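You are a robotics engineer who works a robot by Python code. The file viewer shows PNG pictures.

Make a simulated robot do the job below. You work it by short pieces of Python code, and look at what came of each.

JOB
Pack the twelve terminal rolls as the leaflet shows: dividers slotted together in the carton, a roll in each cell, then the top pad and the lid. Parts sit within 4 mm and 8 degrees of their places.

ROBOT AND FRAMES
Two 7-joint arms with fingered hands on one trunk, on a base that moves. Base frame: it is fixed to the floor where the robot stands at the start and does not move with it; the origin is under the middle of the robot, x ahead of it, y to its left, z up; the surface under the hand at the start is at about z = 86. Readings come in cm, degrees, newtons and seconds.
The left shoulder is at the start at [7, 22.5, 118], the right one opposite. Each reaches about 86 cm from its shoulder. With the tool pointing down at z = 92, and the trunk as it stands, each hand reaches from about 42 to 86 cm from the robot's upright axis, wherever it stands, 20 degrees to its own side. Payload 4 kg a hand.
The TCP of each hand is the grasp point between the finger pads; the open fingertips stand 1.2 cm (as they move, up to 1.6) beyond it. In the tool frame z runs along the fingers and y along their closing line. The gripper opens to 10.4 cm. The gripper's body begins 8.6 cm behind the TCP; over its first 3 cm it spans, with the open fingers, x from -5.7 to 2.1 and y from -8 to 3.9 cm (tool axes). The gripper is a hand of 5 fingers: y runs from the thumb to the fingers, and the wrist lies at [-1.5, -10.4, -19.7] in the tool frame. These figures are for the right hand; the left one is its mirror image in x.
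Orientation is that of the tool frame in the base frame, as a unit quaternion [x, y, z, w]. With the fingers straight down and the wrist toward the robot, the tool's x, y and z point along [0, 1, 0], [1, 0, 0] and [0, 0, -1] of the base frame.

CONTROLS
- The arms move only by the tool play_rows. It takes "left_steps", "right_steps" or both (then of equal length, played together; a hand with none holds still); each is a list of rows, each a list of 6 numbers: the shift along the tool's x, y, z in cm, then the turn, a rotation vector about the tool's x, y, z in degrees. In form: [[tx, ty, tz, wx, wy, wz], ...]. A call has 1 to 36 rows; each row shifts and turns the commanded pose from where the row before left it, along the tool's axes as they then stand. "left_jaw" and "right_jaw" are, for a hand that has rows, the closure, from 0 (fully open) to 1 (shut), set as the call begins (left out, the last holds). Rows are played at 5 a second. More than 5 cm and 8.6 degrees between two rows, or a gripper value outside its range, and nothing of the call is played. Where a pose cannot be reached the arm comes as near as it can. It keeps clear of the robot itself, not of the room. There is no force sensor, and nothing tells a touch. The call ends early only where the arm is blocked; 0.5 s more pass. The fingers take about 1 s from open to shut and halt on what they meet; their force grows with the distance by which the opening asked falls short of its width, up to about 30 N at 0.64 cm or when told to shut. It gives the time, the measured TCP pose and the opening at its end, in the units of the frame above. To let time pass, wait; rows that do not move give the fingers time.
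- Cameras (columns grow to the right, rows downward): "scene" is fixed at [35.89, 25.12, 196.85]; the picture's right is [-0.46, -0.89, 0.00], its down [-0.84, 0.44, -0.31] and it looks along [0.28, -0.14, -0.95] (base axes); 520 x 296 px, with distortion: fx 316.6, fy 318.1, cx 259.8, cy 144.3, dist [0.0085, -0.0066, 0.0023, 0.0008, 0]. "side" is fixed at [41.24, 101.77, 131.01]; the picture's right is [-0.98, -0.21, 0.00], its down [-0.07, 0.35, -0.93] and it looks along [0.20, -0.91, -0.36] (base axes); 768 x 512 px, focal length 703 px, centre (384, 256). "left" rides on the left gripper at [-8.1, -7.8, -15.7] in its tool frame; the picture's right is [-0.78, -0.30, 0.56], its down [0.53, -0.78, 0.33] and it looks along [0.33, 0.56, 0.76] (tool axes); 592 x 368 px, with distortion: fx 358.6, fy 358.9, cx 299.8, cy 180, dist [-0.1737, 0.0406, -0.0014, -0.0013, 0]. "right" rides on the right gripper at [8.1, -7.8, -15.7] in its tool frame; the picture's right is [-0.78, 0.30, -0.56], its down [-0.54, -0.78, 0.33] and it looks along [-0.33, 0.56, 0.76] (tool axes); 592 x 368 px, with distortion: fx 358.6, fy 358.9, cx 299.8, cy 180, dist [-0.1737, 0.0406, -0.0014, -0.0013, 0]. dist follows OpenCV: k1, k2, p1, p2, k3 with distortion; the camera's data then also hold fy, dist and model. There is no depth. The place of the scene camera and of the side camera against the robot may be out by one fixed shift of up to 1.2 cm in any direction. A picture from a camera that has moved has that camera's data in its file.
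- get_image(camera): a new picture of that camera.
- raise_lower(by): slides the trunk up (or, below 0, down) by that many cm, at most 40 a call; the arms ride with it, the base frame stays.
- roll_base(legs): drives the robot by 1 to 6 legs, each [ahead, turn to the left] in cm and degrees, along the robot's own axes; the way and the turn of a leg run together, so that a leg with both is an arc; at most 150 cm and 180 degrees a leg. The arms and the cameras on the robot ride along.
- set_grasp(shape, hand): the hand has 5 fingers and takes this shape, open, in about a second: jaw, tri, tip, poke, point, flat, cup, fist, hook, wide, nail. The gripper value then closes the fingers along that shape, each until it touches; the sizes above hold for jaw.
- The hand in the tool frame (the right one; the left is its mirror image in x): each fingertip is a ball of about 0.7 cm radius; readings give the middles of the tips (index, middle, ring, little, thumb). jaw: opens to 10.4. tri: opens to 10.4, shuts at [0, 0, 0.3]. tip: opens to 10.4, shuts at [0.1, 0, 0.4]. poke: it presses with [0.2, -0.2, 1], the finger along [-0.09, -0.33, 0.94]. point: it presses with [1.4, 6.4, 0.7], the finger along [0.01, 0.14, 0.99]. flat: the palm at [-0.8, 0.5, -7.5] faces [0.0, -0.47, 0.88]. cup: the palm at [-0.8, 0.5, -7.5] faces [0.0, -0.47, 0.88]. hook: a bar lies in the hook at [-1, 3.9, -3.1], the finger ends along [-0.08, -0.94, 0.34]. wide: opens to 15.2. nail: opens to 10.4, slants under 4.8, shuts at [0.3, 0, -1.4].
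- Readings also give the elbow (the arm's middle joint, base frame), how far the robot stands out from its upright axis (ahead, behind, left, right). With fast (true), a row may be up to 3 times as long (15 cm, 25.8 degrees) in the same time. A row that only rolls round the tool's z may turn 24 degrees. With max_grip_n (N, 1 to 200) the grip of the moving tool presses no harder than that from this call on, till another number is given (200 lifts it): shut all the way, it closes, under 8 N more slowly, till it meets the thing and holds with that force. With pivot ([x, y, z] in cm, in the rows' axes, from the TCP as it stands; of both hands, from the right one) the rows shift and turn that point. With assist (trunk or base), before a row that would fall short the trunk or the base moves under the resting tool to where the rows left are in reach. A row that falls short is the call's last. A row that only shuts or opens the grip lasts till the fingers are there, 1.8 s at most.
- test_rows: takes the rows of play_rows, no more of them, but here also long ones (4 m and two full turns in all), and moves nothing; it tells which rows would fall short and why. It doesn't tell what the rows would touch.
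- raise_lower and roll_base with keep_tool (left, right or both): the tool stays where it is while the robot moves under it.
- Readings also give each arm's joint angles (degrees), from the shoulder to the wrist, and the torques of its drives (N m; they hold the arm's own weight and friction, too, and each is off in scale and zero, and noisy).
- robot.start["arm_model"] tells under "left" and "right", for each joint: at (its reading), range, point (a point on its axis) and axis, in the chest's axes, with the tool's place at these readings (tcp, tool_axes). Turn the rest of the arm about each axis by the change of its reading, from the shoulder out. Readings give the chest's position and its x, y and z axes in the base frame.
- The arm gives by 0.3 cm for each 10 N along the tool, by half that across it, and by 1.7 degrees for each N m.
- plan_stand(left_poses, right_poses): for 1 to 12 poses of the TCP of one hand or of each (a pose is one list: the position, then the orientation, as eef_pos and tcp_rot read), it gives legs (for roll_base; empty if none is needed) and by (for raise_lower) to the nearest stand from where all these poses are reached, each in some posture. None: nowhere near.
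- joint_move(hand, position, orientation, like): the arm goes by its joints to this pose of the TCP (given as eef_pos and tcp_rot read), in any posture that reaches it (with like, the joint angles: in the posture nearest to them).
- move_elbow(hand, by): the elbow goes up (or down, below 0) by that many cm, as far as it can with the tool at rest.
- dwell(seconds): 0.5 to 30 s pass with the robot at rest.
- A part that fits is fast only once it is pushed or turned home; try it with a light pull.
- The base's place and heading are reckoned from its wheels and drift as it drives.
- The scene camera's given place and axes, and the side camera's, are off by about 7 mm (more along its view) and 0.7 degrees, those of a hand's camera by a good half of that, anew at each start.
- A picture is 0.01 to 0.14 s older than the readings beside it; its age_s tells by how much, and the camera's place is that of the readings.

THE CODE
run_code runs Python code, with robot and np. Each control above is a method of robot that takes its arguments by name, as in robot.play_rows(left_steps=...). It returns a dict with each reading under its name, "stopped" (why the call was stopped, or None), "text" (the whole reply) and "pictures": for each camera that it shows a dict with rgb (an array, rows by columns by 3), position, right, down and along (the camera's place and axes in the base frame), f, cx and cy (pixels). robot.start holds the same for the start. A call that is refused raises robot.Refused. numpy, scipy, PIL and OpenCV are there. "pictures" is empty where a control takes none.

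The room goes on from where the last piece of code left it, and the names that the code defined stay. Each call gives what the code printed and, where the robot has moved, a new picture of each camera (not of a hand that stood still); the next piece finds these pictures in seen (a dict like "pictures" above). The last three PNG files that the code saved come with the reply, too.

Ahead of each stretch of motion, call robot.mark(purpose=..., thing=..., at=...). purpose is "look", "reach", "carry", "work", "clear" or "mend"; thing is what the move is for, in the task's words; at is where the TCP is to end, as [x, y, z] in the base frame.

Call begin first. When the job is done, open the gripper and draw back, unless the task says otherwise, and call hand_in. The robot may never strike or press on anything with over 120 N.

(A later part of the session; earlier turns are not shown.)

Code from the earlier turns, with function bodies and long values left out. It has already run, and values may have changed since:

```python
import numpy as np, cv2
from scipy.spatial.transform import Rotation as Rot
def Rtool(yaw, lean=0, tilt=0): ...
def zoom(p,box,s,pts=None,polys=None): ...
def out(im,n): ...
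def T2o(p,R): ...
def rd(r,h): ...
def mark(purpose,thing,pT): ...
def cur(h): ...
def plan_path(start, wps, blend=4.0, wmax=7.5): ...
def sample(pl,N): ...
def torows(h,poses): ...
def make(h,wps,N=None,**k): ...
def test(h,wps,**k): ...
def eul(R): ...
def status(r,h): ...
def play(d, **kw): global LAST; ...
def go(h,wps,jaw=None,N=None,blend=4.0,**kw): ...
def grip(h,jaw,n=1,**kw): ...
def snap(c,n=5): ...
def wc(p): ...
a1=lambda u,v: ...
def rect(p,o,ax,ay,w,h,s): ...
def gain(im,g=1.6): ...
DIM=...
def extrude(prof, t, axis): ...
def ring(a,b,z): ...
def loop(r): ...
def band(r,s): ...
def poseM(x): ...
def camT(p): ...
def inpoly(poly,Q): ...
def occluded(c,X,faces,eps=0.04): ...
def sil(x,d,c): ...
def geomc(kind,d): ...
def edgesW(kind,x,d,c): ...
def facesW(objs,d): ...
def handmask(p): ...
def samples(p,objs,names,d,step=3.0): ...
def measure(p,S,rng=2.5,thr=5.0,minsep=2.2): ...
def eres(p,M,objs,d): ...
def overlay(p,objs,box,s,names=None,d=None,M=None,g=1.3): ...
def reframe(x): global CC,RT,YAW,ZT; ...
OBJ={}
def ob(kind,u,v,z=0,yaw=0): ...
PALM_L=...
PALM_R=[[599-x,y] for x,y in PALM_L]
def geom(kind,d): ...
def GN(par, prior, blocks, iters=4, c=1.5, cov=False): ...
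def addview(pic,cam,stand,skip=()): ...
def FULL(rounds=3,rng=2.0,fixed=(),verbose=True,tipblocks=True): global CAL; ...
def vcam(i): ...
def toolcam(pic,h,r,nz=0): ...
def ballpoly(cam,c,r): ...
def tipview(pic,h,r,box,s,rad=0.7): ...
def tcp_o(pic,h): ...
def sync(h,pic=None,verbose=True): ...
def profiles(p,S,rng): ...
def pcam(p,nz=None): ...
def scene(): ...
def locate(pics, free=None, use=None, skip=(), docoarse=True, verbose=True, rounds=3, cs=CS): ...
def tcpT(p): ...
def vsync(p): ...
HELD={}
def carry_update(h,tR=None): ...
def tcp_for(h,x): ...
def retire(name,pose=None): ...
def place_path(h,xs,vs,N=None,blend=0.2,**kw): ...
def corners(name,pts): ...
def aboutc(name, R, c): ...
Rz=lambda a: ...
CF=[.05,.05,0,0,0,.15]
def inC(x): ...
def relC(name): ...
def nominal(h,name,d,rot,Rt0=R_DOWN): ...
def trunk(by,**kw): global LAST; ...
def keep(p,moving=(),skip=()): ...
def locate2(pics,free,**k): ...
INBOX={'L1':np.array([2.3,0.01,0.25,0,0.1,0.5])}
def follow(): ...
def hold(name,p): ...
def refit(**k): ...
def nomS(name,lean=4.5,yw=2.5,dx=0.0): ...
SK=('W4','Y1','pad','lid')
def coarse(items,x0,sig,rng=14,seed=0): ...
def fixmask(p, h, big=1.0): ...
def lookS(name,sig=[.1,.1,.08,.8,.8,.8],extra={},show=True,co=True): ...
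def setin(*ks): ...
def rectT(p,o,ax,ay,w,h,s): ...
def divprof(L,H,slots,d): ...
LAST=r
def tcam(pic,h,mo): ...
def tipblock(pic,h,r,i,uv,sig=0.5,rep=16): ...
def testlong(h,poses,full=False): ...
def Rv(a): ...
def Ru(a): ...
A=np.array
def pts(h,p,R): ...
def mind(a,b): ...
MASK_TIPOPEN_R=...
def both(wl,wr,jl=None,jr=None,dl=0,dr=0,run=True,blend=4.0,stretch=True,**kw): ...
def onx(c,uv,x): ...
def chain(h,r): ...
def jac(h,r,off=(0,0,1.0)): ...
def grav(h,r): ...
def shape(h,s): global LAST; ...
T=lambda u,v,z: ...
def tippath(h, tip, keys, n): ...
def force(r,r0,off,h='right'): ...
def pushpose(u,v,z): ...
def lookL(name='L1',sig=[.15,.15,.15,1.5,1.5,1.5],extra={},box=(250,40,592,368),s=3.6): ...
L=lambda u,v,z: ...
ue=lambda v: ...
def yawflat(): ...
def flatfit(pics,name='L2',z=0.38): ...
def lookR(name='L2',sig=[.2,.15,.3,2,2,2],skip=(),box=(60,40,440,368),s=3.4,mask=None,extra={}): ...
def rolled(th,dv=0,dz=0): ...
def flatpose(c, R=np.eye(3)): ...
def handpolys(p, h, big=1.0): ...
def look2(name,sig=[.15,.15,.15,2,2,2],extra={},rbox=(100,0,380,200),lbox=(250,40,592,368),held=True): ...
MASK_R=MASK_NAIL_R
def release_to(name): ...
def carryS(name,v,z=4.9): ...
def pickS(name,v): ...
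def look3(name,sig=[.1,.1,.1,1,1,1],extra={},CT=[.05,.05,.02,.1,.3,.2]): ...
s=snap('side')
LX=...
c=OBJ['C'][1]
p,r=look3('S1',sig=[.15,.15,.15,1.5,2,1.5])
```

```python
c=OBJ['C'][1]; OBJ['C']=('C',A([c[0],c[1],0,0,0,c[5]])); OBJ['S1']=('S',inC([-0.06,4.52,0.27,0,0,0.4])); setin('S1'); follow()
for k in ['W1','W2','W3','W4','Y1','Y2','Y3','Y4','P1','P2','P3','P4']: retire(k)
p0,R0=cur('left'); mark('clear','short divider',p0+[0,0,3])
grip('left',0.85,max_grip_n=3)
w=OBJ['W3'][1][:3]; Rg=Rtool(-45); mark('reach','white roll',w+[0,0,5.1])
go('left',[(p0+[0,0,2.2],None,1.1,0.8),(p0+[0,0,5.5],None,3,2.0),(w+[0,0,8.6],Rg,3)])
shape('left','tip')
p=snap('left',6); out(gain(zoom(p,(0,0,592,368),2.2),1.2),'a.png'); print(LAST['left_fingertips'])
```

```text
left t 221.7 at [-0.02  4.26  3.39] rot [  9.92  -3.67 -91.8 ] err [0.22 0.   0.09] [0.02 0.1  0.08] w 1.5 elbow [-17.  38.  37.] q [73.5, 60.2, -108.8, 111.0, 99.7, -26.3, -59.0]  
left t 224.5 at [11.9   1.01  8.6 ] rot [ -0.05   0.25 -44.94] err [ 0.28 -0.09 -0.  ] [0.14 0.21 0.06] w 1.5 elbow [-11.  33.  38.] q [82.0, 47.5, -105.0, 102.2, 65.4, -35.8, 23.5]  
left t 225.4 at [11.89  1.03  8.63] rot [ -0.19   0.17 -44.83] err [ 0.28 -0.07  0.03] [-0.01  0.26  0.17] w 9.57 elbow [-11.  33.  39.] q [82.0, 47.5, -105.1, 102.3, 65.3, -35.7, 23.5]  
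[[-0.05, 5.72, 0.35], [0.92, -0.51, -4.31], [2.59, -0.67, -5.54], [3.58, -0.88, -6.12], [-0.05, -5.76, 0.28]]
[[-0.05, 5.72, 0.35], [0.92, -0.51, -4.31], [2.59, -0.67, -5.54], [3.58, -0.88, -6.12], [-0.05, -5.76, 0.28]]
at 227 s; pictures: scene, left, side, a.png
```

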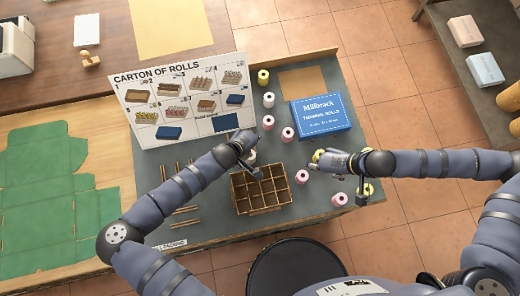

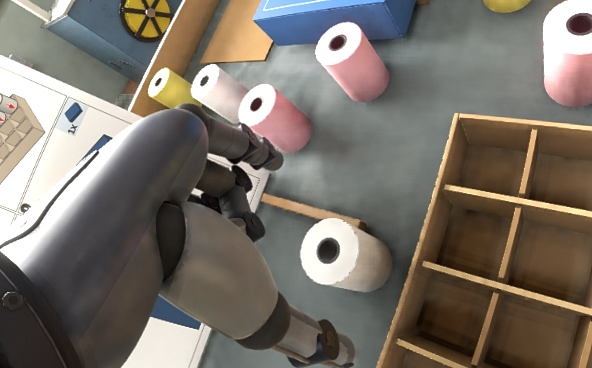

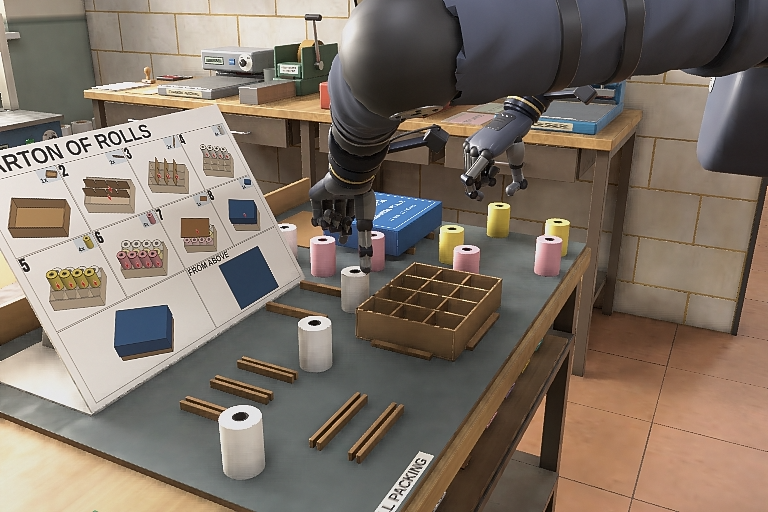

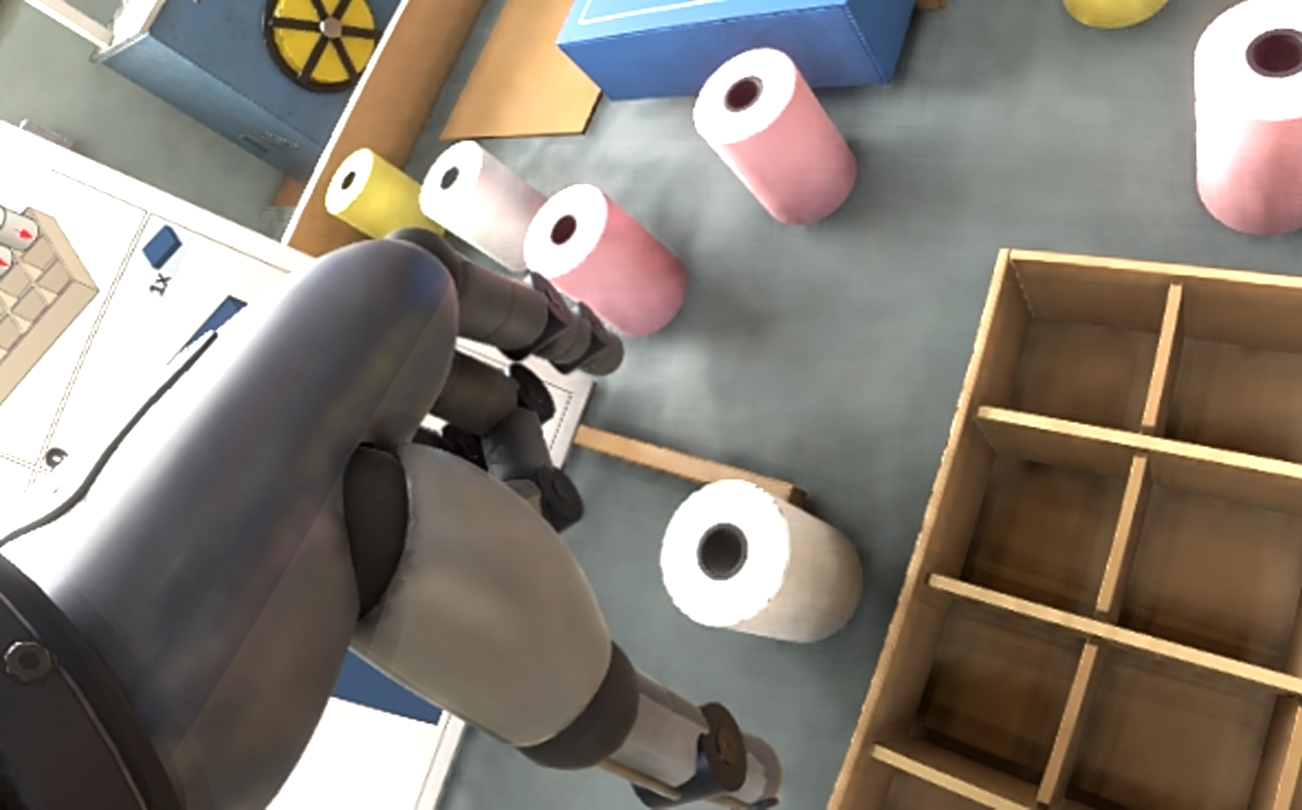

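```python
print(PALM_L,PALM_R,MASK_TIPOPEN_R)
MASK_TIPOPEN_L=[(A(m)/2.2).round().astype(int).tolist() for m in [[(0,540),(60,565),(310,250),(390,220),(450,225),(540,262),(635,335),(630,385),(560,385),(595,490),(585,535),(620,630),(720,695),(790,740),(790,815),(0,815)]]]
p['mask']=MASK_TIPOPEN_L; r=snap('right',6); r['mask']=MASK_R+handpolys(r,'left',1.15)
LX={'L1':[.05,.05,0.03,0.1,1,.3],'L2':[.05,.05,0.03,0.1,1,.3],'S3':[.05,.05,.03,1,.3,.3],'S2':[.05,.05,.03,1,.3,.3],'S1':[.05,.05,.08,1,.6,.3]}
RS=[.05,.05,0,0,0,0]
locate2([p,r],free={'W3':RS,'C':CF,**LX},skip=SK); setin(*LX); print(INBOX); vsync(p); vsync(r)
out(overlay(pcam(p),scene(),(200,0,592,368),3.2),'a.png')
```

```text
[[0, 368], [0, 235], [100, 150], [150, 105], [195, 100], [215, 118], [213, 160], [205, 195], [250, 225], [280, 270], [290, 310], [262, 338], [230, 332], [160, 298], [125, 368]] [[599, 368], [599, 235], [499, 150], [449, 105], [404, 100], [384, 118], [386, 160], [394, 195], [349, 225], [319, 270], [309, 310], [337, 338], [369, 332], [439, 298], [474, 368]] [[(300, 178), (318, 145), (345, 120), (395, 95), (450, 115), (530, 190), (592, 238), (592, 368), (375, 368), (360, 345), (300, 352), (245, 332), (247, 298), (285, 295), (318, 280), (330, 235), (326, 215), (340, 185), (318, 192)]]
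left nz [ 0.01 -0.05 -0.12 -0.05  0.05  0.  ] {'C': (428, 0.13), 'L1': (250, 0.1), 'L2': (33, 0.07), 'S1': (83, 0.1), 'S2': (175, 0.12), 'S3': (165, 0.11), 'W3': (145, 0.31), 'P1': (120, 0.27), 'P2': (152, 0.11), 'P3': (82, 0.18), 'Y2': (15, 0.05)}
right nz [-0.02 -0.01 -0.02 -0.09 -0.02  0.07] {'C': (266, 0.12), 'L1': (99, 0.08), 'L2': (102, 0.1), 'S1': (42, 0.11), 'S2': (149, 0.1), 'S3': (129, 0.12), 'W3': (129, 0.18), 'P3': (141, 0.16), 'Y2': (20, 0.08), 'P4': (86, 0.32)}
  W3 [11.6   1.14  0.    0.    0.    0.09] +- [0.01 0.01 0.   0.   0.   0.  ]
  C [0.02 0.03 0.   0.   0.   0.23] +- [0.01 0.01 0.   0.   0.   0.04]
  L1 [2.29 0.   0.27 0.   0.07 0.27] +- [0.01 0.02 0.02 0.09 0.13 0.05]
  L2 [-2.24 -0.03  0.27 -0.04 -0.79  0.58] +- [0.01 0.04 0.02 0.1  0.18 0.11]
  S3 [-0.02 -0.    0.26  0.08 -0.03  0.49] +- [0.03 0.01 0.01 0.18 0.16 0.08]
  S2 [ 0.08 -4.58  0.26  0.06 -0.07  0.46] +- [0.02 0.01 0.01 0.18 0.14 0.08]
  S1 [-0.05  4.51  0.23 -0.53 -0.13  0.26] +- [0.03 0.02 0.03 0.18 0.36 0.2 ]
{'L1': array([ 2.26, -0.03,  0.27,  0.  ,  0.07,  0.04]), 'L2': array([-2.26, -0.04,  0.27, -0.04, -0.79,  0.35]), 'S3': array([-0.04, -0.03,  0.26,  0.08, -0.03,  0.26]), 'S2': array([ 0.03, -4.6 ,  0.26,  0.06, -0.07,  0.23]), 'S1': array([-0.05,  4.49,  0.23, -0.53, -0.13,  0.04])}
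seen TCP [11.76  1.1   8.66] [ -0.16   0.15 -44.96] minus cmd [ 0.14 -0.01  0.06] [-0.    0.22  0.04]
seen TCP [ -1.58 -20.06  12.12] [ 0.04  0.2  58.03] minus cmd [-0.03 -0.   -0.02] [-0.05 -0.18  0.11]
at 231 s; pictures: a.png
```

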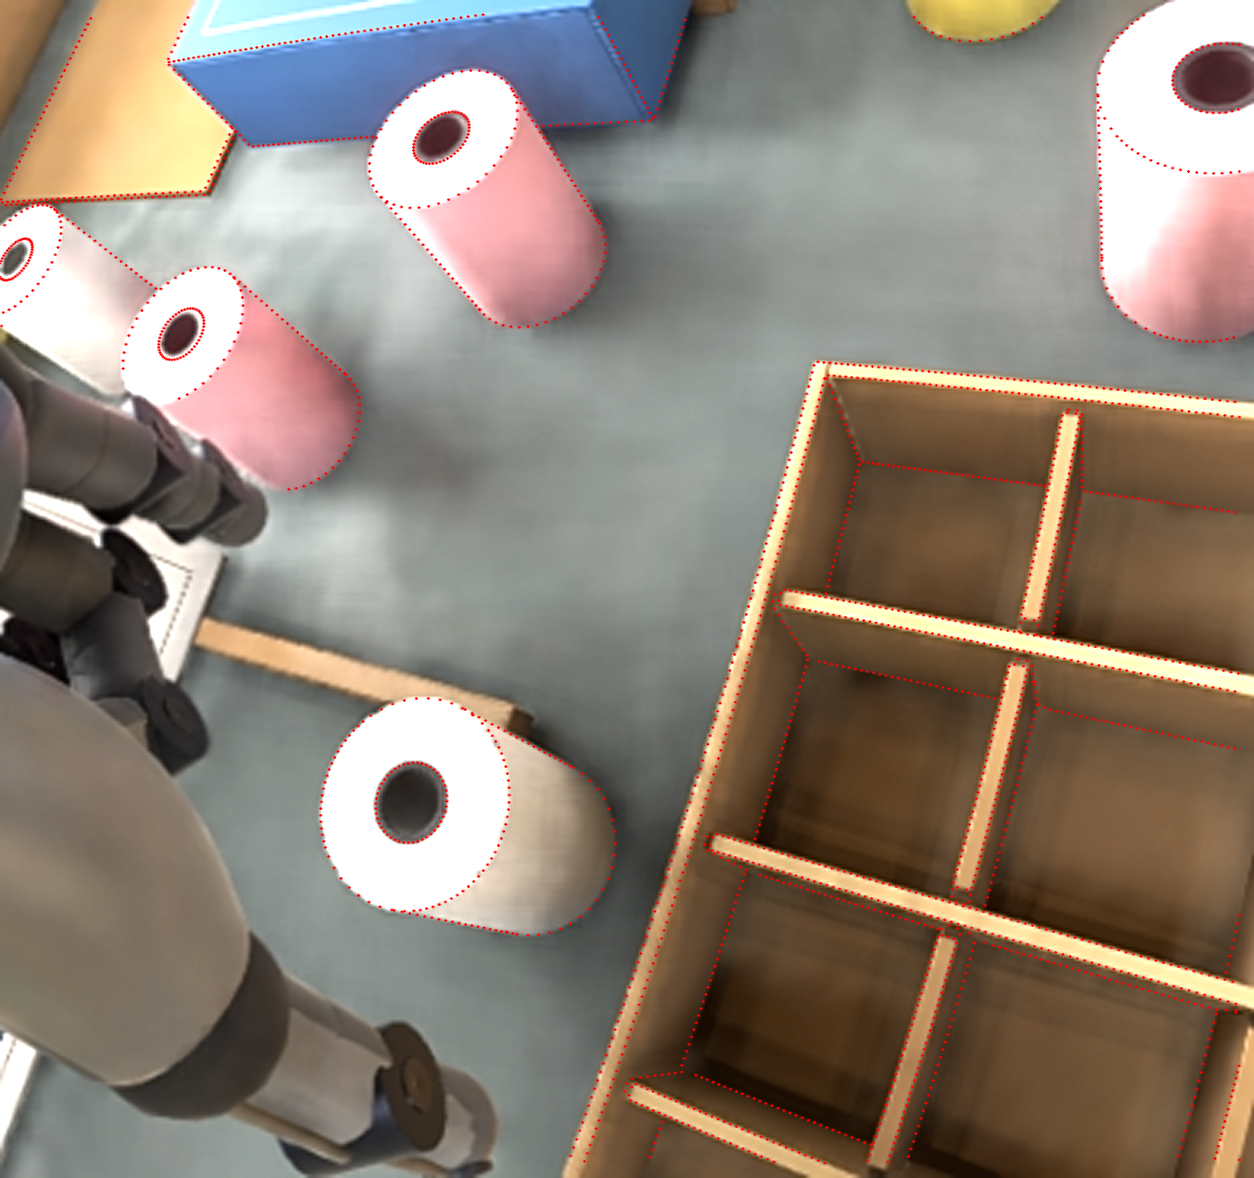

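```python
def gpose(h,name,yaw,z=5.1,lean=0):
    R=Rtool(yaw,lean); w=OBJ[name][1][:3]; sx=-1 if h=='left' else 1
    return w+[0,0,z-0.35]-R@A([0.06*sx,0,0.35]),R
pg,Rg=gpose('left','W3',-45); mark('reach','white roll',pg)
go('left',[(pg+[0,0,1.5],Rg,1.2,0.5),(pg,None,0.8)],jaw=0.45,max_grip_n=8)
print(LAST['left_fingertips'])
grip('left',1.0,max_grip_n=8); print(LAST['left_fingertips'])
p=snap('left',6); out(gain(zoom(p,(0,0,592,368),2.2),1.2),'a.png')
```

```text
left t 232.4 at [11.72  1.08  4.9 ] rot [  0.05  -0.25 -44.94] err [ 0.08 -0.1  -0.2 ] [-0.14 -0.21  0.06] w 5.57 elbow [-10.  33.  37.] q [76.9, 45.9, -105.7, 98.9, 59.7, -31.7, 25.3]  
[[-0.01, 3.51, 0.45], [0.86, -0.42, -4.64], [2.59, -0.67, -5.54], [3.6, -0.86, -6.24], [-0.06, -3.61, 0.31]]
left t 234.1 at [11.72  1.11  4.94] rot [  0.05  -0.25 -44.94] err [ 0.07 -0.08 -0.16] [-0.14 -0.21  0.06] w 3.61 elbow [-11.  33.  37.] q [76.9, 46.0, -105.7, 99.0, 59.7, -31.8, 25.4]  
[[0.05, 2.23, 0.41], [0.87, -0.41, -5.14], [2.5, -0.69, -5.97], [3.55, -0.68, -6.65], [0.02, -2.57, 0.33]]
at 234 s; pictures: scene, left, side, a.png
```

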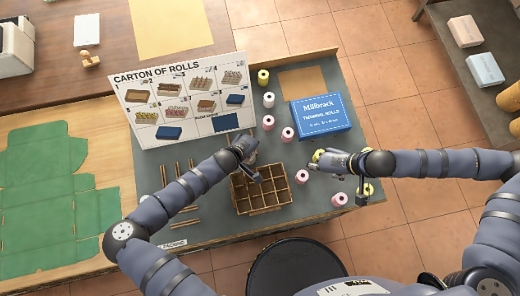

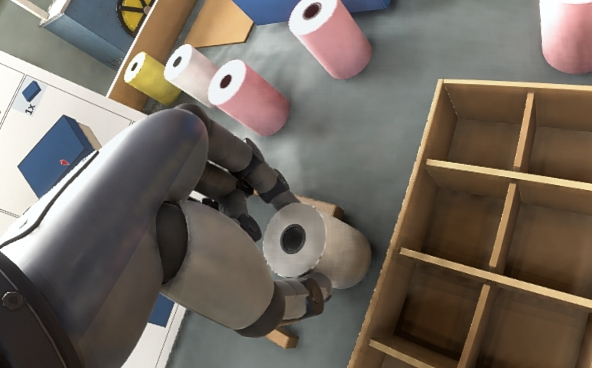

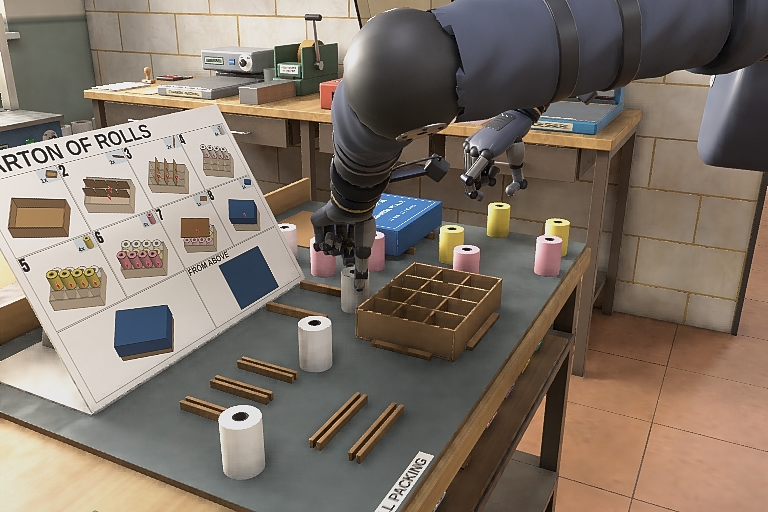

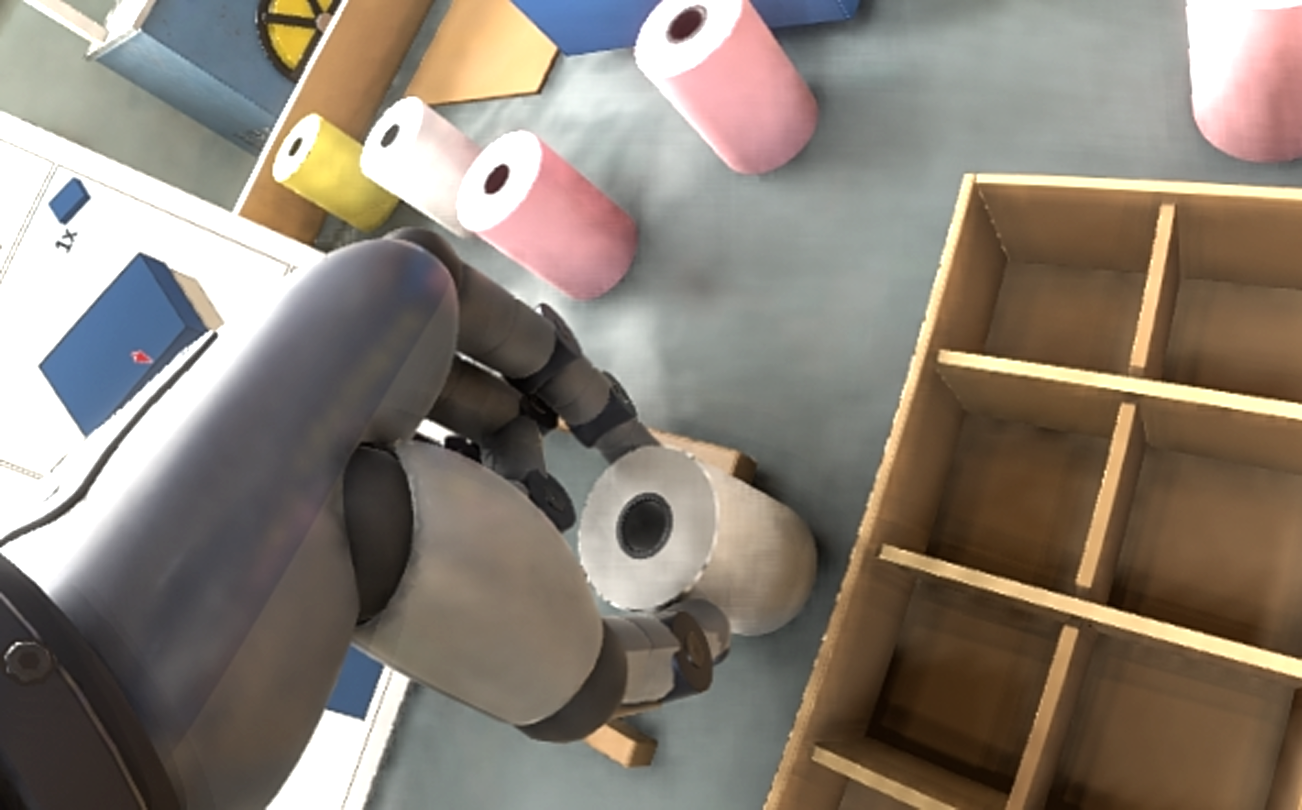

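```python
MASK_ROLL_L=[(A(m)/2.2).round().astype(int).tolist() for m in [[(0,540),(60,565),(310,250),(390,220),(450,225),(490,270),(560,295),(640,385),(668,435),(620,470),(575,470),(582,530),(600,600),(660,600),(700,590),(740,620),(735,665),(715,705),(620,730),(560,755),(360,660),(280,815),(0,815)]]]
MASK_ROLL_R=[[(599-x,y) for x,y in m] for m in MASK_ROLL_L]
RH=[.15,.15,.1,2,2,0]
def holdR(name,p):
    t,R=tcpT(p); Ro,to=poseM(OBJ[name][1]); HELD[p['cam']]=(name,R.T@(to-t),R.T@Ro); a=HELD[p['cam']][2][:,2]
    print('in hand',HELD[p['cam']][1].round(2),'axis tilt deg (x,y)',np.degrees(a[:2]).round(1))
def rpose(h,pos,yaw,lean=0,ax=(0,0,1.)):
    name,d,Rr=HELD[h]; R0=Rtool(yaw,lean); a=R0@Rr[:,2]; ax=A(ax)/np.linalg.norm(ax); c=np.cross(a,ax); R=Rot.from_rotvec(c/max(np.linalg.norm(c),1e-9)*np.arcsin(min(1,np.linalg.norm(c)))).as_matrix()@R0
    return A(pos)-R@d,R
def updR(h):
    name,d,Rr=HELD[h]; t,R=cur(h); a=(R@Rr)[:,2]; OBJ[name]=('R',np.r_[t+R@d,np.degrees([-a[1],a[0],0])])
def topface(k,along,z=4.0):
    # middle of divider k (carton frame) at height z, at the place 'along' on its length
    R,t=poseM(relC(k)); q=A([0,along-t[1],z-t[2]]) if k[0]=='L' else A([along-t[0],0,z-t[2]]); return t+R@q
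def cell(i,j,z=4.0):
    # i: 0 back, 1 middle, 2 front; j: 0 left .. 3 right ; returns middle (carton frame) and the widths
    u0=4.57*(1-i); v0=6.855-4.57*j; t=DIM['t']/2 if 't' in DIM else 0.1475
    U=[6.72+t,topface('L1',v0,z)[0],topface('L2',v0,z)[0],-6.72-t]; V=[8.99+t,topface('S1',u0,z)[1],topface('S3',u0,z)[1],topface('S2',u0,z)[1],-8.99-t]
    return A([(U[i]+U[i+1])/2,(V[j]+V[j+1])/2]),A([U[i]-U[i+1],V[j]-V[j+1]])-2*t
def cellT(i,j,z): c,_=cell(i,j); return inC([c[0],c[1],z,0,0,0])[:3]
print(DIM)
for i in range(3): print([ (cell(i,j)[0].round(2).tolist(),cell(i,j)[1].round(2).tolist()) for j in range(4)])
p['mask']=MASK_ROLL_L; r=snap('right',6); r['mask']=MASK_R+handpolys(r,'left',1.15)
locate2([p,r],free={'W3':RH},skip=SK); holdR('W3',p); vsync(p)
out(overlay(pcam(p),scene(),(220,150,420,330),6),'a.png')
```

```text
{'Ll': 17.841280943543826, 'Ls': 13.278369362163085, 'H': 3.755088046699779, 't': 0.294587155677751, 'pitch': 4.569272324941581, 'sw': 0.40026550120335536, 'ch': 0.14, 'cu': 13.966661430804667, 'cv': 18.50948642758431, 'cH': 4.213741836320275, 'cw': 0.26446474406291454, 'cf': 0.24391028871258214, 'rR': 2.004118017980353, 'rH': 5.618471303413962, 'rh': 0.7552532653755721, 'lu': 14.56542458799602, 'lv': 19.087169461672744, 'lH': 4.456493624380471, 'pu': 12.800213308559645, 'pv': 17.457831305885364, 'pt': 0.2204648793818275}
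[([4.57, 6.83], [4.31, 4.32]), ([4.57, 2.26], [4.31, 4.24]), ([4.57, -2.3], [4.3, 4.28]), ([4.57, -6.86], [4.3, 4.25])]
[([-0.05, 6.83], [4.33, 4.32]), ([-0.03, 2.25], [4.3, 4.26]), ([-0.02, -2.32], [4.28, 4.28]), ([-0.0, -6.87], [4.25, 4.23])]
[([-4.61, 6.83], [4.21, 4.32]), ([-4.6, 2.23], [4.24, 4.28]), ([-4.58, -2.34], [4.27, 4.28]), ([-4.57, -6.88], [4.3, 4.22])]
left nz [ 0.05  0.01 -0.23  0.02 -0.01  0.05] {'C': (442, 0.16), 'L1': (286, 0.09), 'L2': (14, 0.08), 'S1': (75, 0.09), 'S2': (177, 0.11), 'S3': (198, 0.16), 'W3': (116, 0.41), 'P1': (134, 0.25), 'P2': (130, 0.14), 'P3': (34, 0.13)}
right nz [-0.04 -0.01 -0.03 -0.07  0.04  0.05] {'C': (267, 0.12), 'L1': (96, 0.09), 'L2': (98, 0.13), 'S1': (42, 0.16), 'S2': (147, 0.11), 'S3': (130, 0.1), 'W3': (104, 0.13), 'P3': (141, 0.15), 'Y2': (20, 0.06), 'P4': (86, 0.32)}
  W3 [11.55  1.27  0.01 -0.43  0.11  0.09] +- [0.02 0.01 0.02 0.17 0.2  0.  ]
in hand [ 0.01 -0.16  5.02] axis tilt deg (x,y) [ 0.5 -0. ]
seen TCP [11.64  1.15  5.03] [  0.12  -0.19 -45.01] minus cmd [-0.01 -0.03 -0.07] [-0.05 -0.22 -0.01]
at 234 s; pictures: a.png
```

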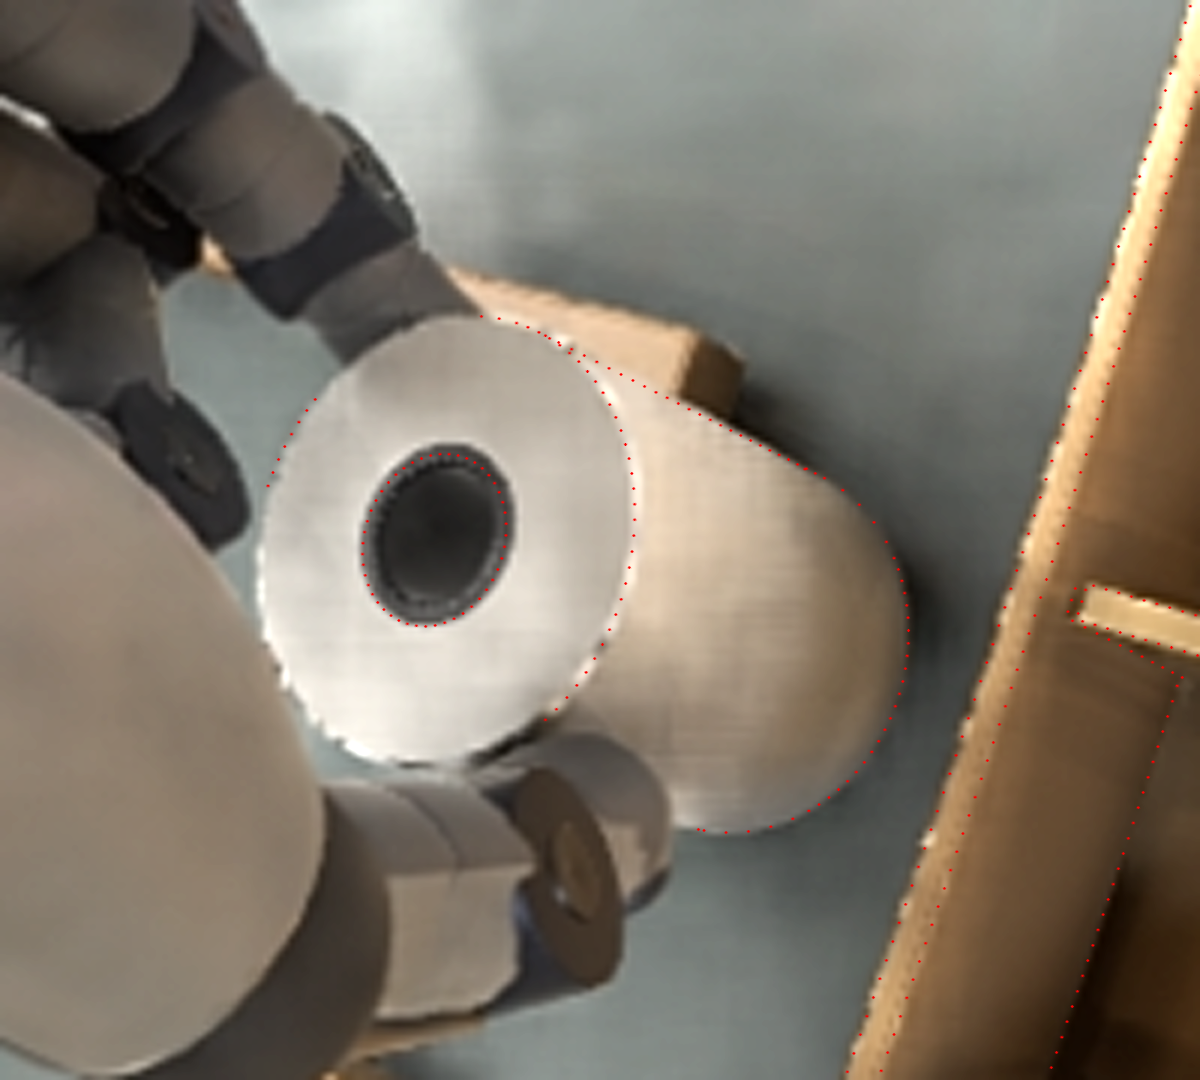

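```python
COL={'W':'white roll','Y':'yellow roll','P':'pink roll'}
def carryR(h,i,j,yaw,zt=6.6,zh=4.55,via=(),lean=0,run=True):
    name=HELD[h][0]; p0,R0=cur(h); c=cellT(i,j,zh); pt,Rt=rpose(h,c,yaw,lean); mark('carry',COL[name[0]],pt-[0,0,zh-0.3])
    wps=[(p0+[0,0,zt],None,2.5,1.5)]+list(via)+[(pt+[0,0,zt-zh],Rt,3.5,1.5),(pt,None,0.9)]
    if not run: return test(h,wps)
    go(h,wps); updR(h)
def other(h): return 'right' if h=='left' else 'left'
MASKS={'left':MASK_ROLL_L,'right':MASK_R}
def lookRoll(h,ij=None,sig=RH,second=True,grid=False,show=True):
    name=HELD[h][0]; p=snap(h,4); p['mask']=MASK_ROLL_L if h=='left' else MASK_ROLL_R; pics=[p]
    if second: r=snap(other(h),4); r['mask']=MASKS[other(h)]+handpolys(r,h,1.15); pics.append(r)
    locate(pics,free={name:sig,'C':CF},skip=SK,verbose=False); follow()
    locate(pics,free={name:[.08,.08,.08,1,1,0],'C':CF,**(LX if grid else {})},skip=SK,docoarse=False,verbose=show)
    if grid: setin(*LX)
    follow(); holdR(name,p); vsync(p)
    if second: vsync(r)
    x=relC(name)
    if ij: print(name,'from cell middle',(x[:2]-cell(*ij)[0]).round(2),'z',x[2].round(2),'tilt',x[3:5].round(1),'cell',cell(*ij)[1].round(2))
    if show:
        out(overlay(pcam(p),scene(),(220,130,480,340) if h=='left' else (120,130,380,340),4.5),'a.png')
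        if second: out(overlay(pcam(r),scene(),(100,0,380,200) if h=='left' else (220,0,500,200),4),'b.png')
    return x
carryR('left',0,2,-45,zt=5.6)
x=lookRoll('left',(0,2))
```

```text
left t 236.1 at [ 4.66 -2.58  9.63] rot [  0.34   0.38 -44.94] err [-0.02 -0.17  0.06] [0.13 0.36 0.06] w 3.56 elbow [-11.  34.  38.] q [78.3, 48.3, -102.5, 117.3, 48.2, -44.9, 42.0]  
left nz [-0.05  0.04 -0.1   0.06 -0.05  0.03] {'C': (441, 0.11), 'L1': (219, 0.09), 'L2': (198, 0.22), 'S1': (55, 0.12), 'S2': (195, 0.11), 'S3': (199, 0.09), 'W3': (110, 0.28), 'P2': (147, 0.22), 'P3': (147, 0.22), 'Y2': (62, 0.1)}
right nz [-0.04 -0.   -0.03 -0.08  0.01  0.03] {'C': (266, 0.14), 'L1': (101, 0.13), 'L2': (98, 0.11), 'S1': (33, 0.15), 'S2': (148, 0.11), 'S3': (115, 0.1), 'W3': (119, 0.21), 'P3': (141, 0.16), 'Y2': (20, 0.19), 'P4': (86, 0.33)}
  W3 [ 4.47 -2.28  4.66  1.16 -0.08  0.  ] +- [0.01 0.01 0.02 0.17 0.16 0.  ]
  C [0.01 0.03 0.   0.   0.   0.2 ] +- [0.   0.   0.   0.   0.   0.04]
in hand [ 0.02 -0.2   5.01] axis tilt deg (x,y) [-0.5  0.4]
seen TCP [ 4.59 -2.48  9.66] [  0.33   0.34 -44.96] minus cmd [-0.08 -0.07  0.09] [0.1  0.33 0.04]
seen TCP [ -1.58 -20.06  12.12] [ 0.    0.19 58.05] minus cmd [-0.   -0.    0.01] [-0.01 -0.04  0.03]
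W3 from cell middle [-0.12 -0.02] z 4.66 tilt [ 1.2 -0.1] cell [4.3  4.28]
at 236 s; pictures: scene, left, side, a.png, b.png
```

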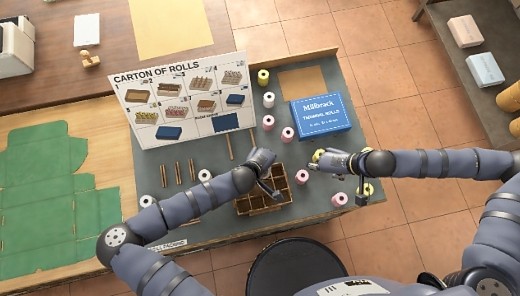

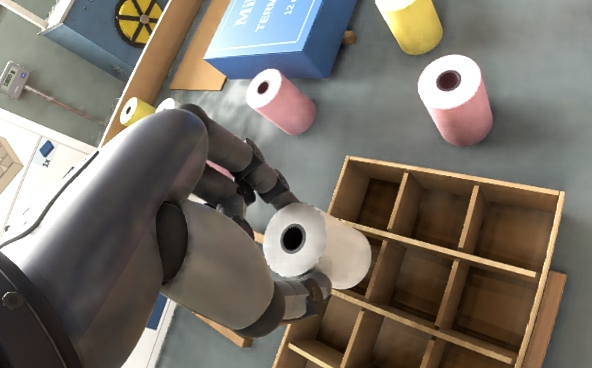

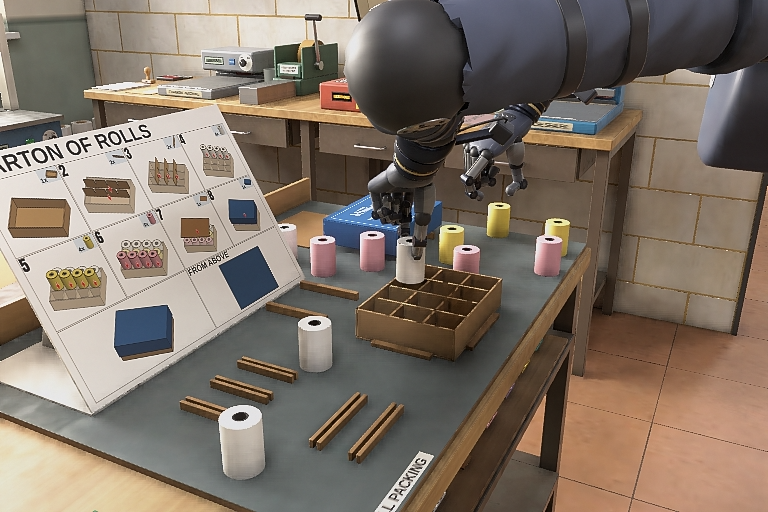

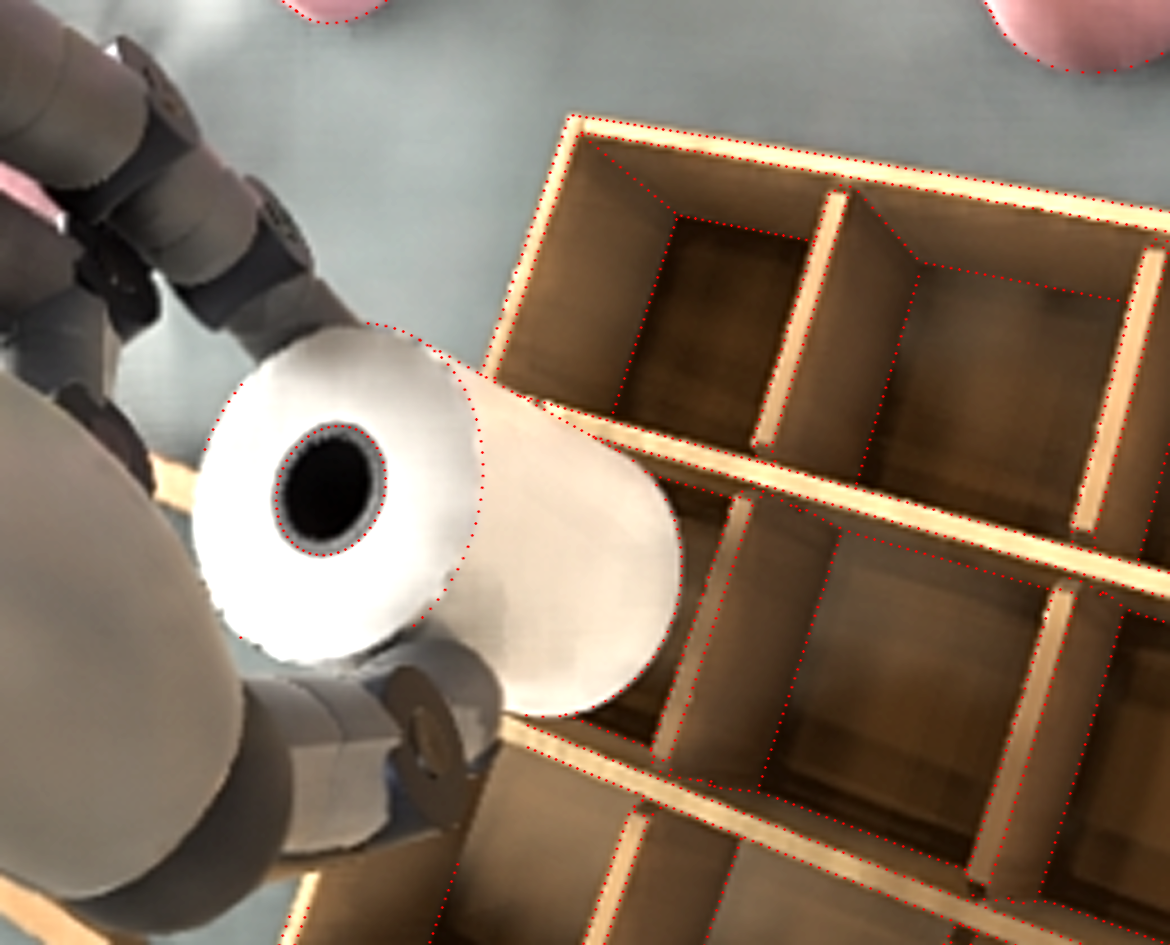

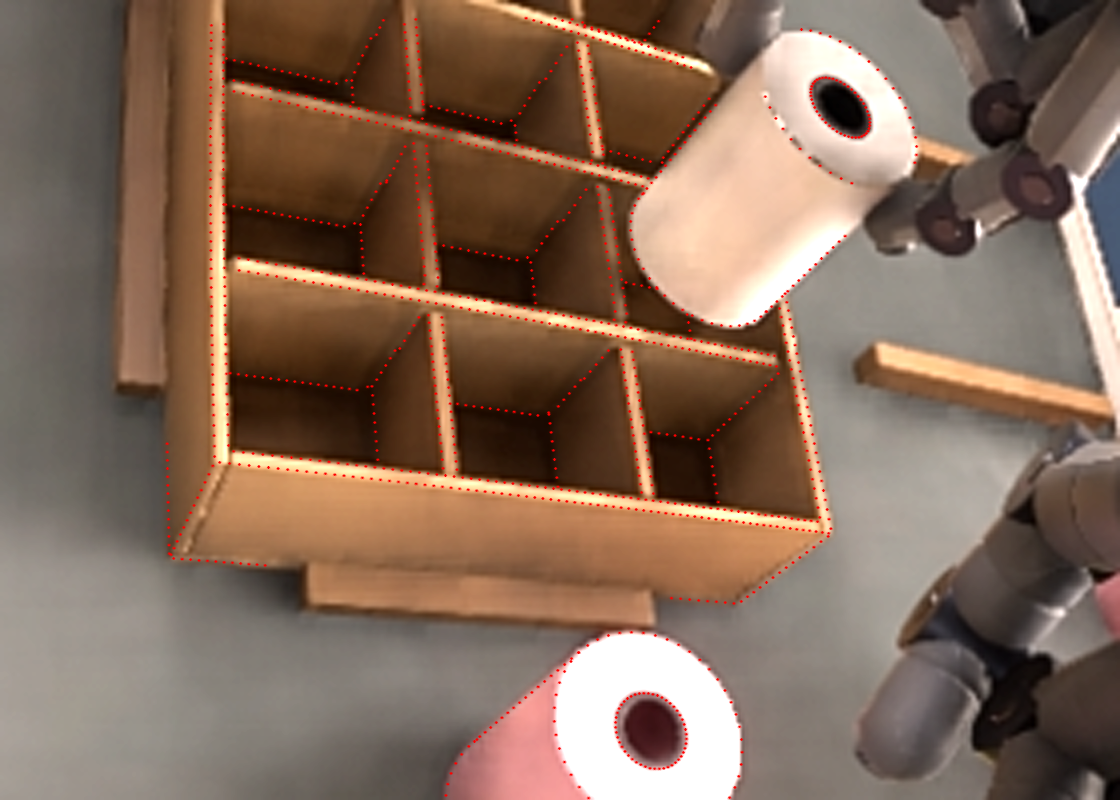

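```python
def lowerR(h,ij,yaw,zs,vs,off=(0,0),lean=0):
    go(h,[rpose(h,cellT(*ij,z)+[off[0],off[1],0],yaw,lean)+(v,) for z,v in zip(zs,vs)],blend=0.2); updR(h)
lowerR('left',(0,2),-45,[4.4,3.3],[0.2,0.35],off=(0.02,0))
x=lookRoll('left',(0,2))
```

```text
left t 237.4 at [ 4.95 -2.33  8.2 ] rot [ -0.23  -0.41 -45.05] err [ 0.21  0.02 -0.11] [ 0.23 -0.21 -0.05] w 3.56 elbow [-12.  34.  37.] q [76.2, 48.6, -102.7, 115.8, 46.5, -42.4, 41.7]  
left nz [ 0.08  0.06 -0.11  0.12 -0.08  0.04] {'C': (503, 0.15), 'L1': (223, 0.09), 'L2': (211, 0.22), 'S1': (56, 0.08), 'S2': (211, 0.12), 'S3': (196, 0.09), 'W3': (102, 0.34), 'P2': (146, 0.22), 'P3': (148, 0.33), 'Y2': (46, 0.08)}
right nz [-0.02 -0.02 -0.04 -0.08 -0.03  0.01] {'C': (264, 0.15), 'L1': (92, 0.16), 'L2': (100, 0.14), 'S1': (36, 0.13), 'S2': (146, 0.1), 'S3': (113, 0.08), 'W3': (109, 0.19), 'P3': (141, 0.18), 'Y2': (20, 0.19), 'P4': (86, 0.32)}
  W3 [ 4.66 -2.14  3.24  0.31 -0.28  0.  ] +- [0.02 0.01 0.02 0.17 0.2  0.  ]
  C [0.   0.04 0.   0.   0.   0.2 ] +- [0.   0.   0.   0.   0.   0.03]
in hand [ 0.03 -0.19  5.  ] axis tilt deg (x,y) [-0.6  0.4]
seen TCP [ 4.76 -2.26  8.25] [ -0.21  -0.36 -45.01] minus cmd [ 0.03  0.1  -0.06] [ 0.28 -0.19 -0.01]
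seen TCP [ -1.58 -20.04  12.13] [ 0.02  0.23 58.08] minus cmd [-0.    0.02  0.  ] [-0.02  0.04  0.03]
W3 from cell middle [0.08 0.11] z 3.24 tilt [ 0.3 -0.3] cell [4.3  4.28]
at 237 s; pictures: scene, left, side, a.png, b.png
```

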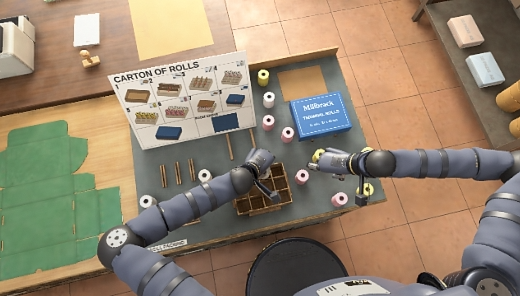

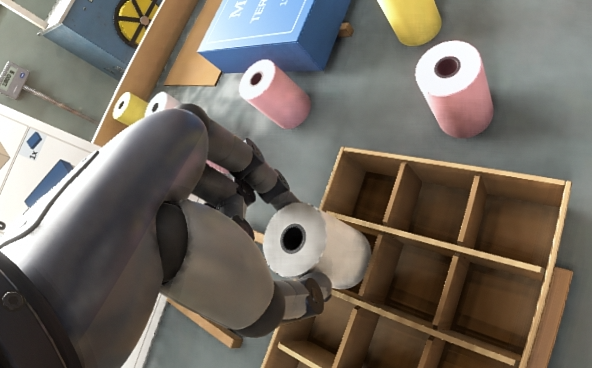

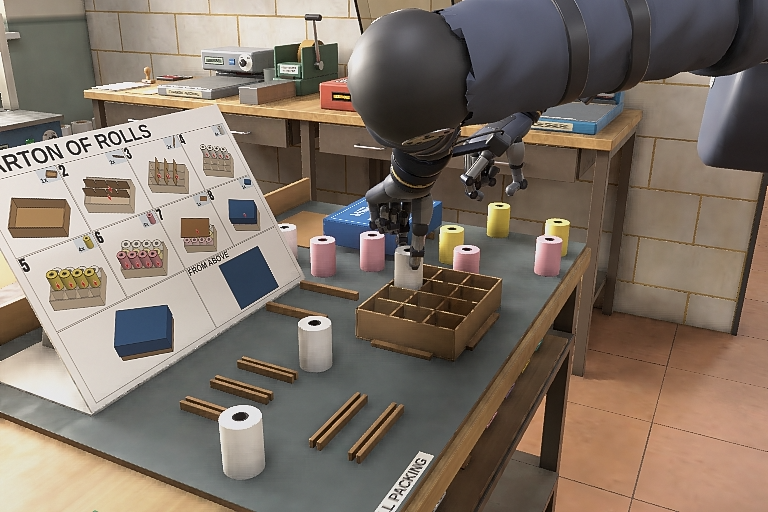

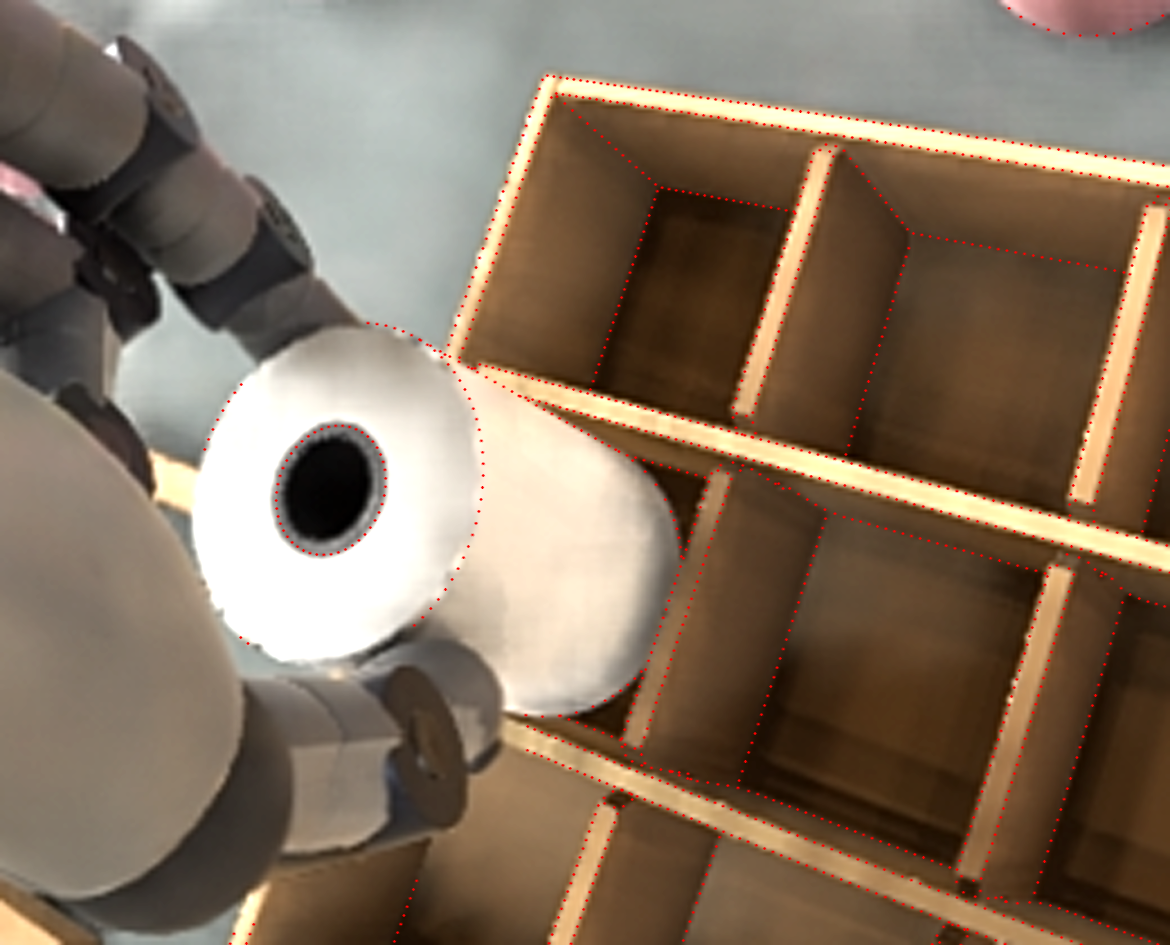

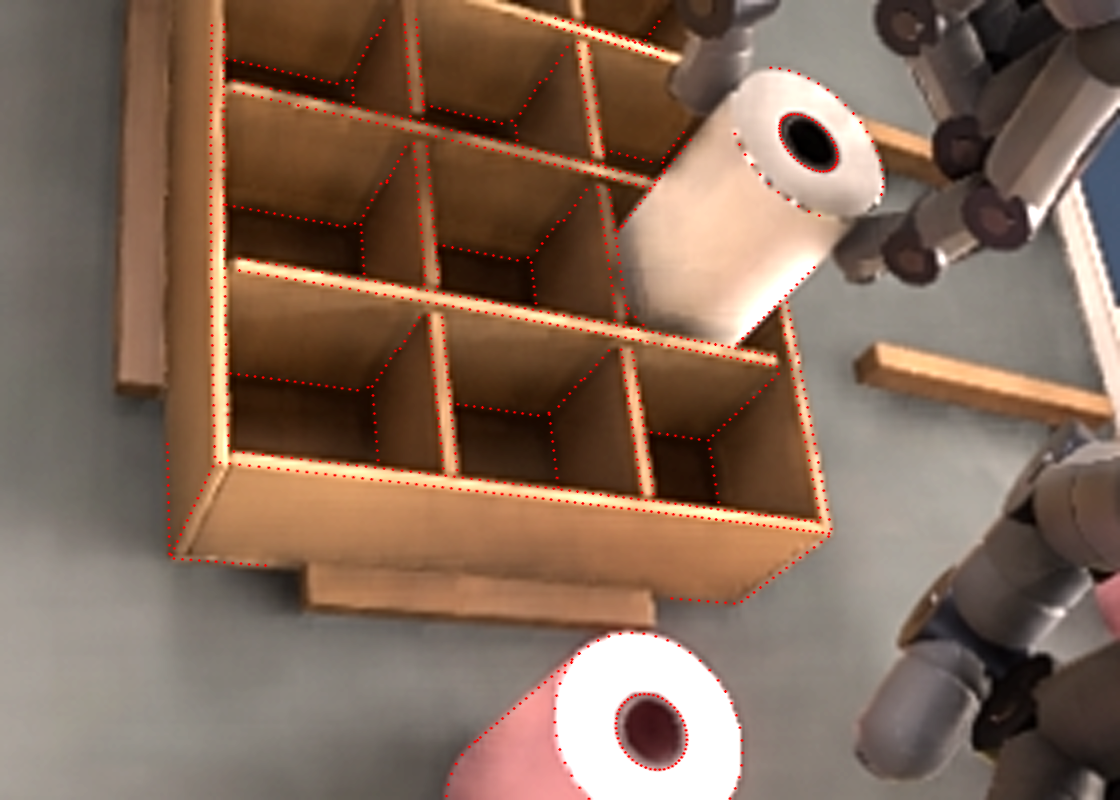

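```python
def seatR(h,ij,yaw,z=0.3,lean=0):
    lowerR(h,ij,yaw,[1.0,z],[0.8,0.4],lean=lean)
seatR('left',(0,2),-45,z=0.33)
x=lookRoll('left',(0,2),show=False)
p0,R0=cur('left'); mark('clear','white roll',p0+[0,0,3])
grip('left',0.52); print(LAST['left_fingertips'])
def dropR(h,ij):
    name=HELD[h][0]; OBJ[name]=('R',np.r_[cellT(*ij,0.25),0,0,0]); setin(name); del HELD[h]
dropR('left',(0,2))
def toRoll(h,name,yaw,z=5.25,zc=8.6,via=(),run=True,jaw=0.45,lean=0):
    p0,R0=cur(h); pg,Rg=gpose(h,name,yaw,z,lean); mark('reach',COL[name[0]],pg)
    a=p0.copy(); a[2]=zc; b=pg.copy(); b[2]=zc
    wps=[(a,None,1.6,1.0)]+list(via)+[(b,Rg,4,1.0),(pg+[0,0,2.1],None,1.5)]
    if not run: return test(h,wps)
    go(h,wps,jaw=jaw)
toRoll('left','W2',-45,jaw=0.5)
p=snap('left',4); out(gain(zoom(p,(0,0,592,368),2.2),1.2),'a.png')
```

```text
left t 238.8 at [ 4.8  -2.5   5.36] rot [ -0.76  -0.62 -44.94] err [ 0.09 -0.16  0.02] [-0.26 -0.08  0.06] w 3.56 elbow [-11.  33.  36.] q [74.0, 47.4, -104.5, 113.2, 42.7, -39.3, 43.8]  
in hand [ 0.   -0.21  4.99] axis tilt deg (x,y) [-0.5  0.4]
seen TCP [ 4.72 -2.39  5.36] [ -0.7   -0.71 -44.97] minus cmd [ 0.01 -0.06  0.03] [-0.28 -0.18  0.03]
seen TCP [ -1.6  -20.06  12.15] [ 0.04  0.25 58.16] minus cmd [-0.02 -0.02  0.03] [-0.01  0.02  0.08]
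W3 from cell middle [ 0.01 -0.1 ] z 0.37 tilt [-0.4 -0.1] cell [4.3  4.28]
left t 240.3 at [ 4.81 -2.49  5.34] rot [ -0.76  -0.62 -44.94] err [ 0.1  -0.1  -0.02] [0.02 0.1  0.03] w 5.07 elbow [-11.  33.  36.] q [74.0, 47.4, -104.6, 113.2, 42.7, -39.3, 43.7]  
[[-0.01, 3.17, 0.41], [0.91, -0.45, -4.83], [2.5, -0.72, -5.89], [3.57, -0.88, -6.27], [0.0, -3.23, 0.29]]
left t 242.9 at [ 8.19 17.61  7.3 ] rot [ -0.13   0.39 -44.94] err [ 0.18 -0.07 -0.05] [0.18 0.37 0.06] w 5.11 elbow [-21.  41.  41.] q [82.7, 70.0, -110.2, 102.9, 90.5, -28.2, -14.5]
at 243 s; pictures: scene, left, side, a.png
```

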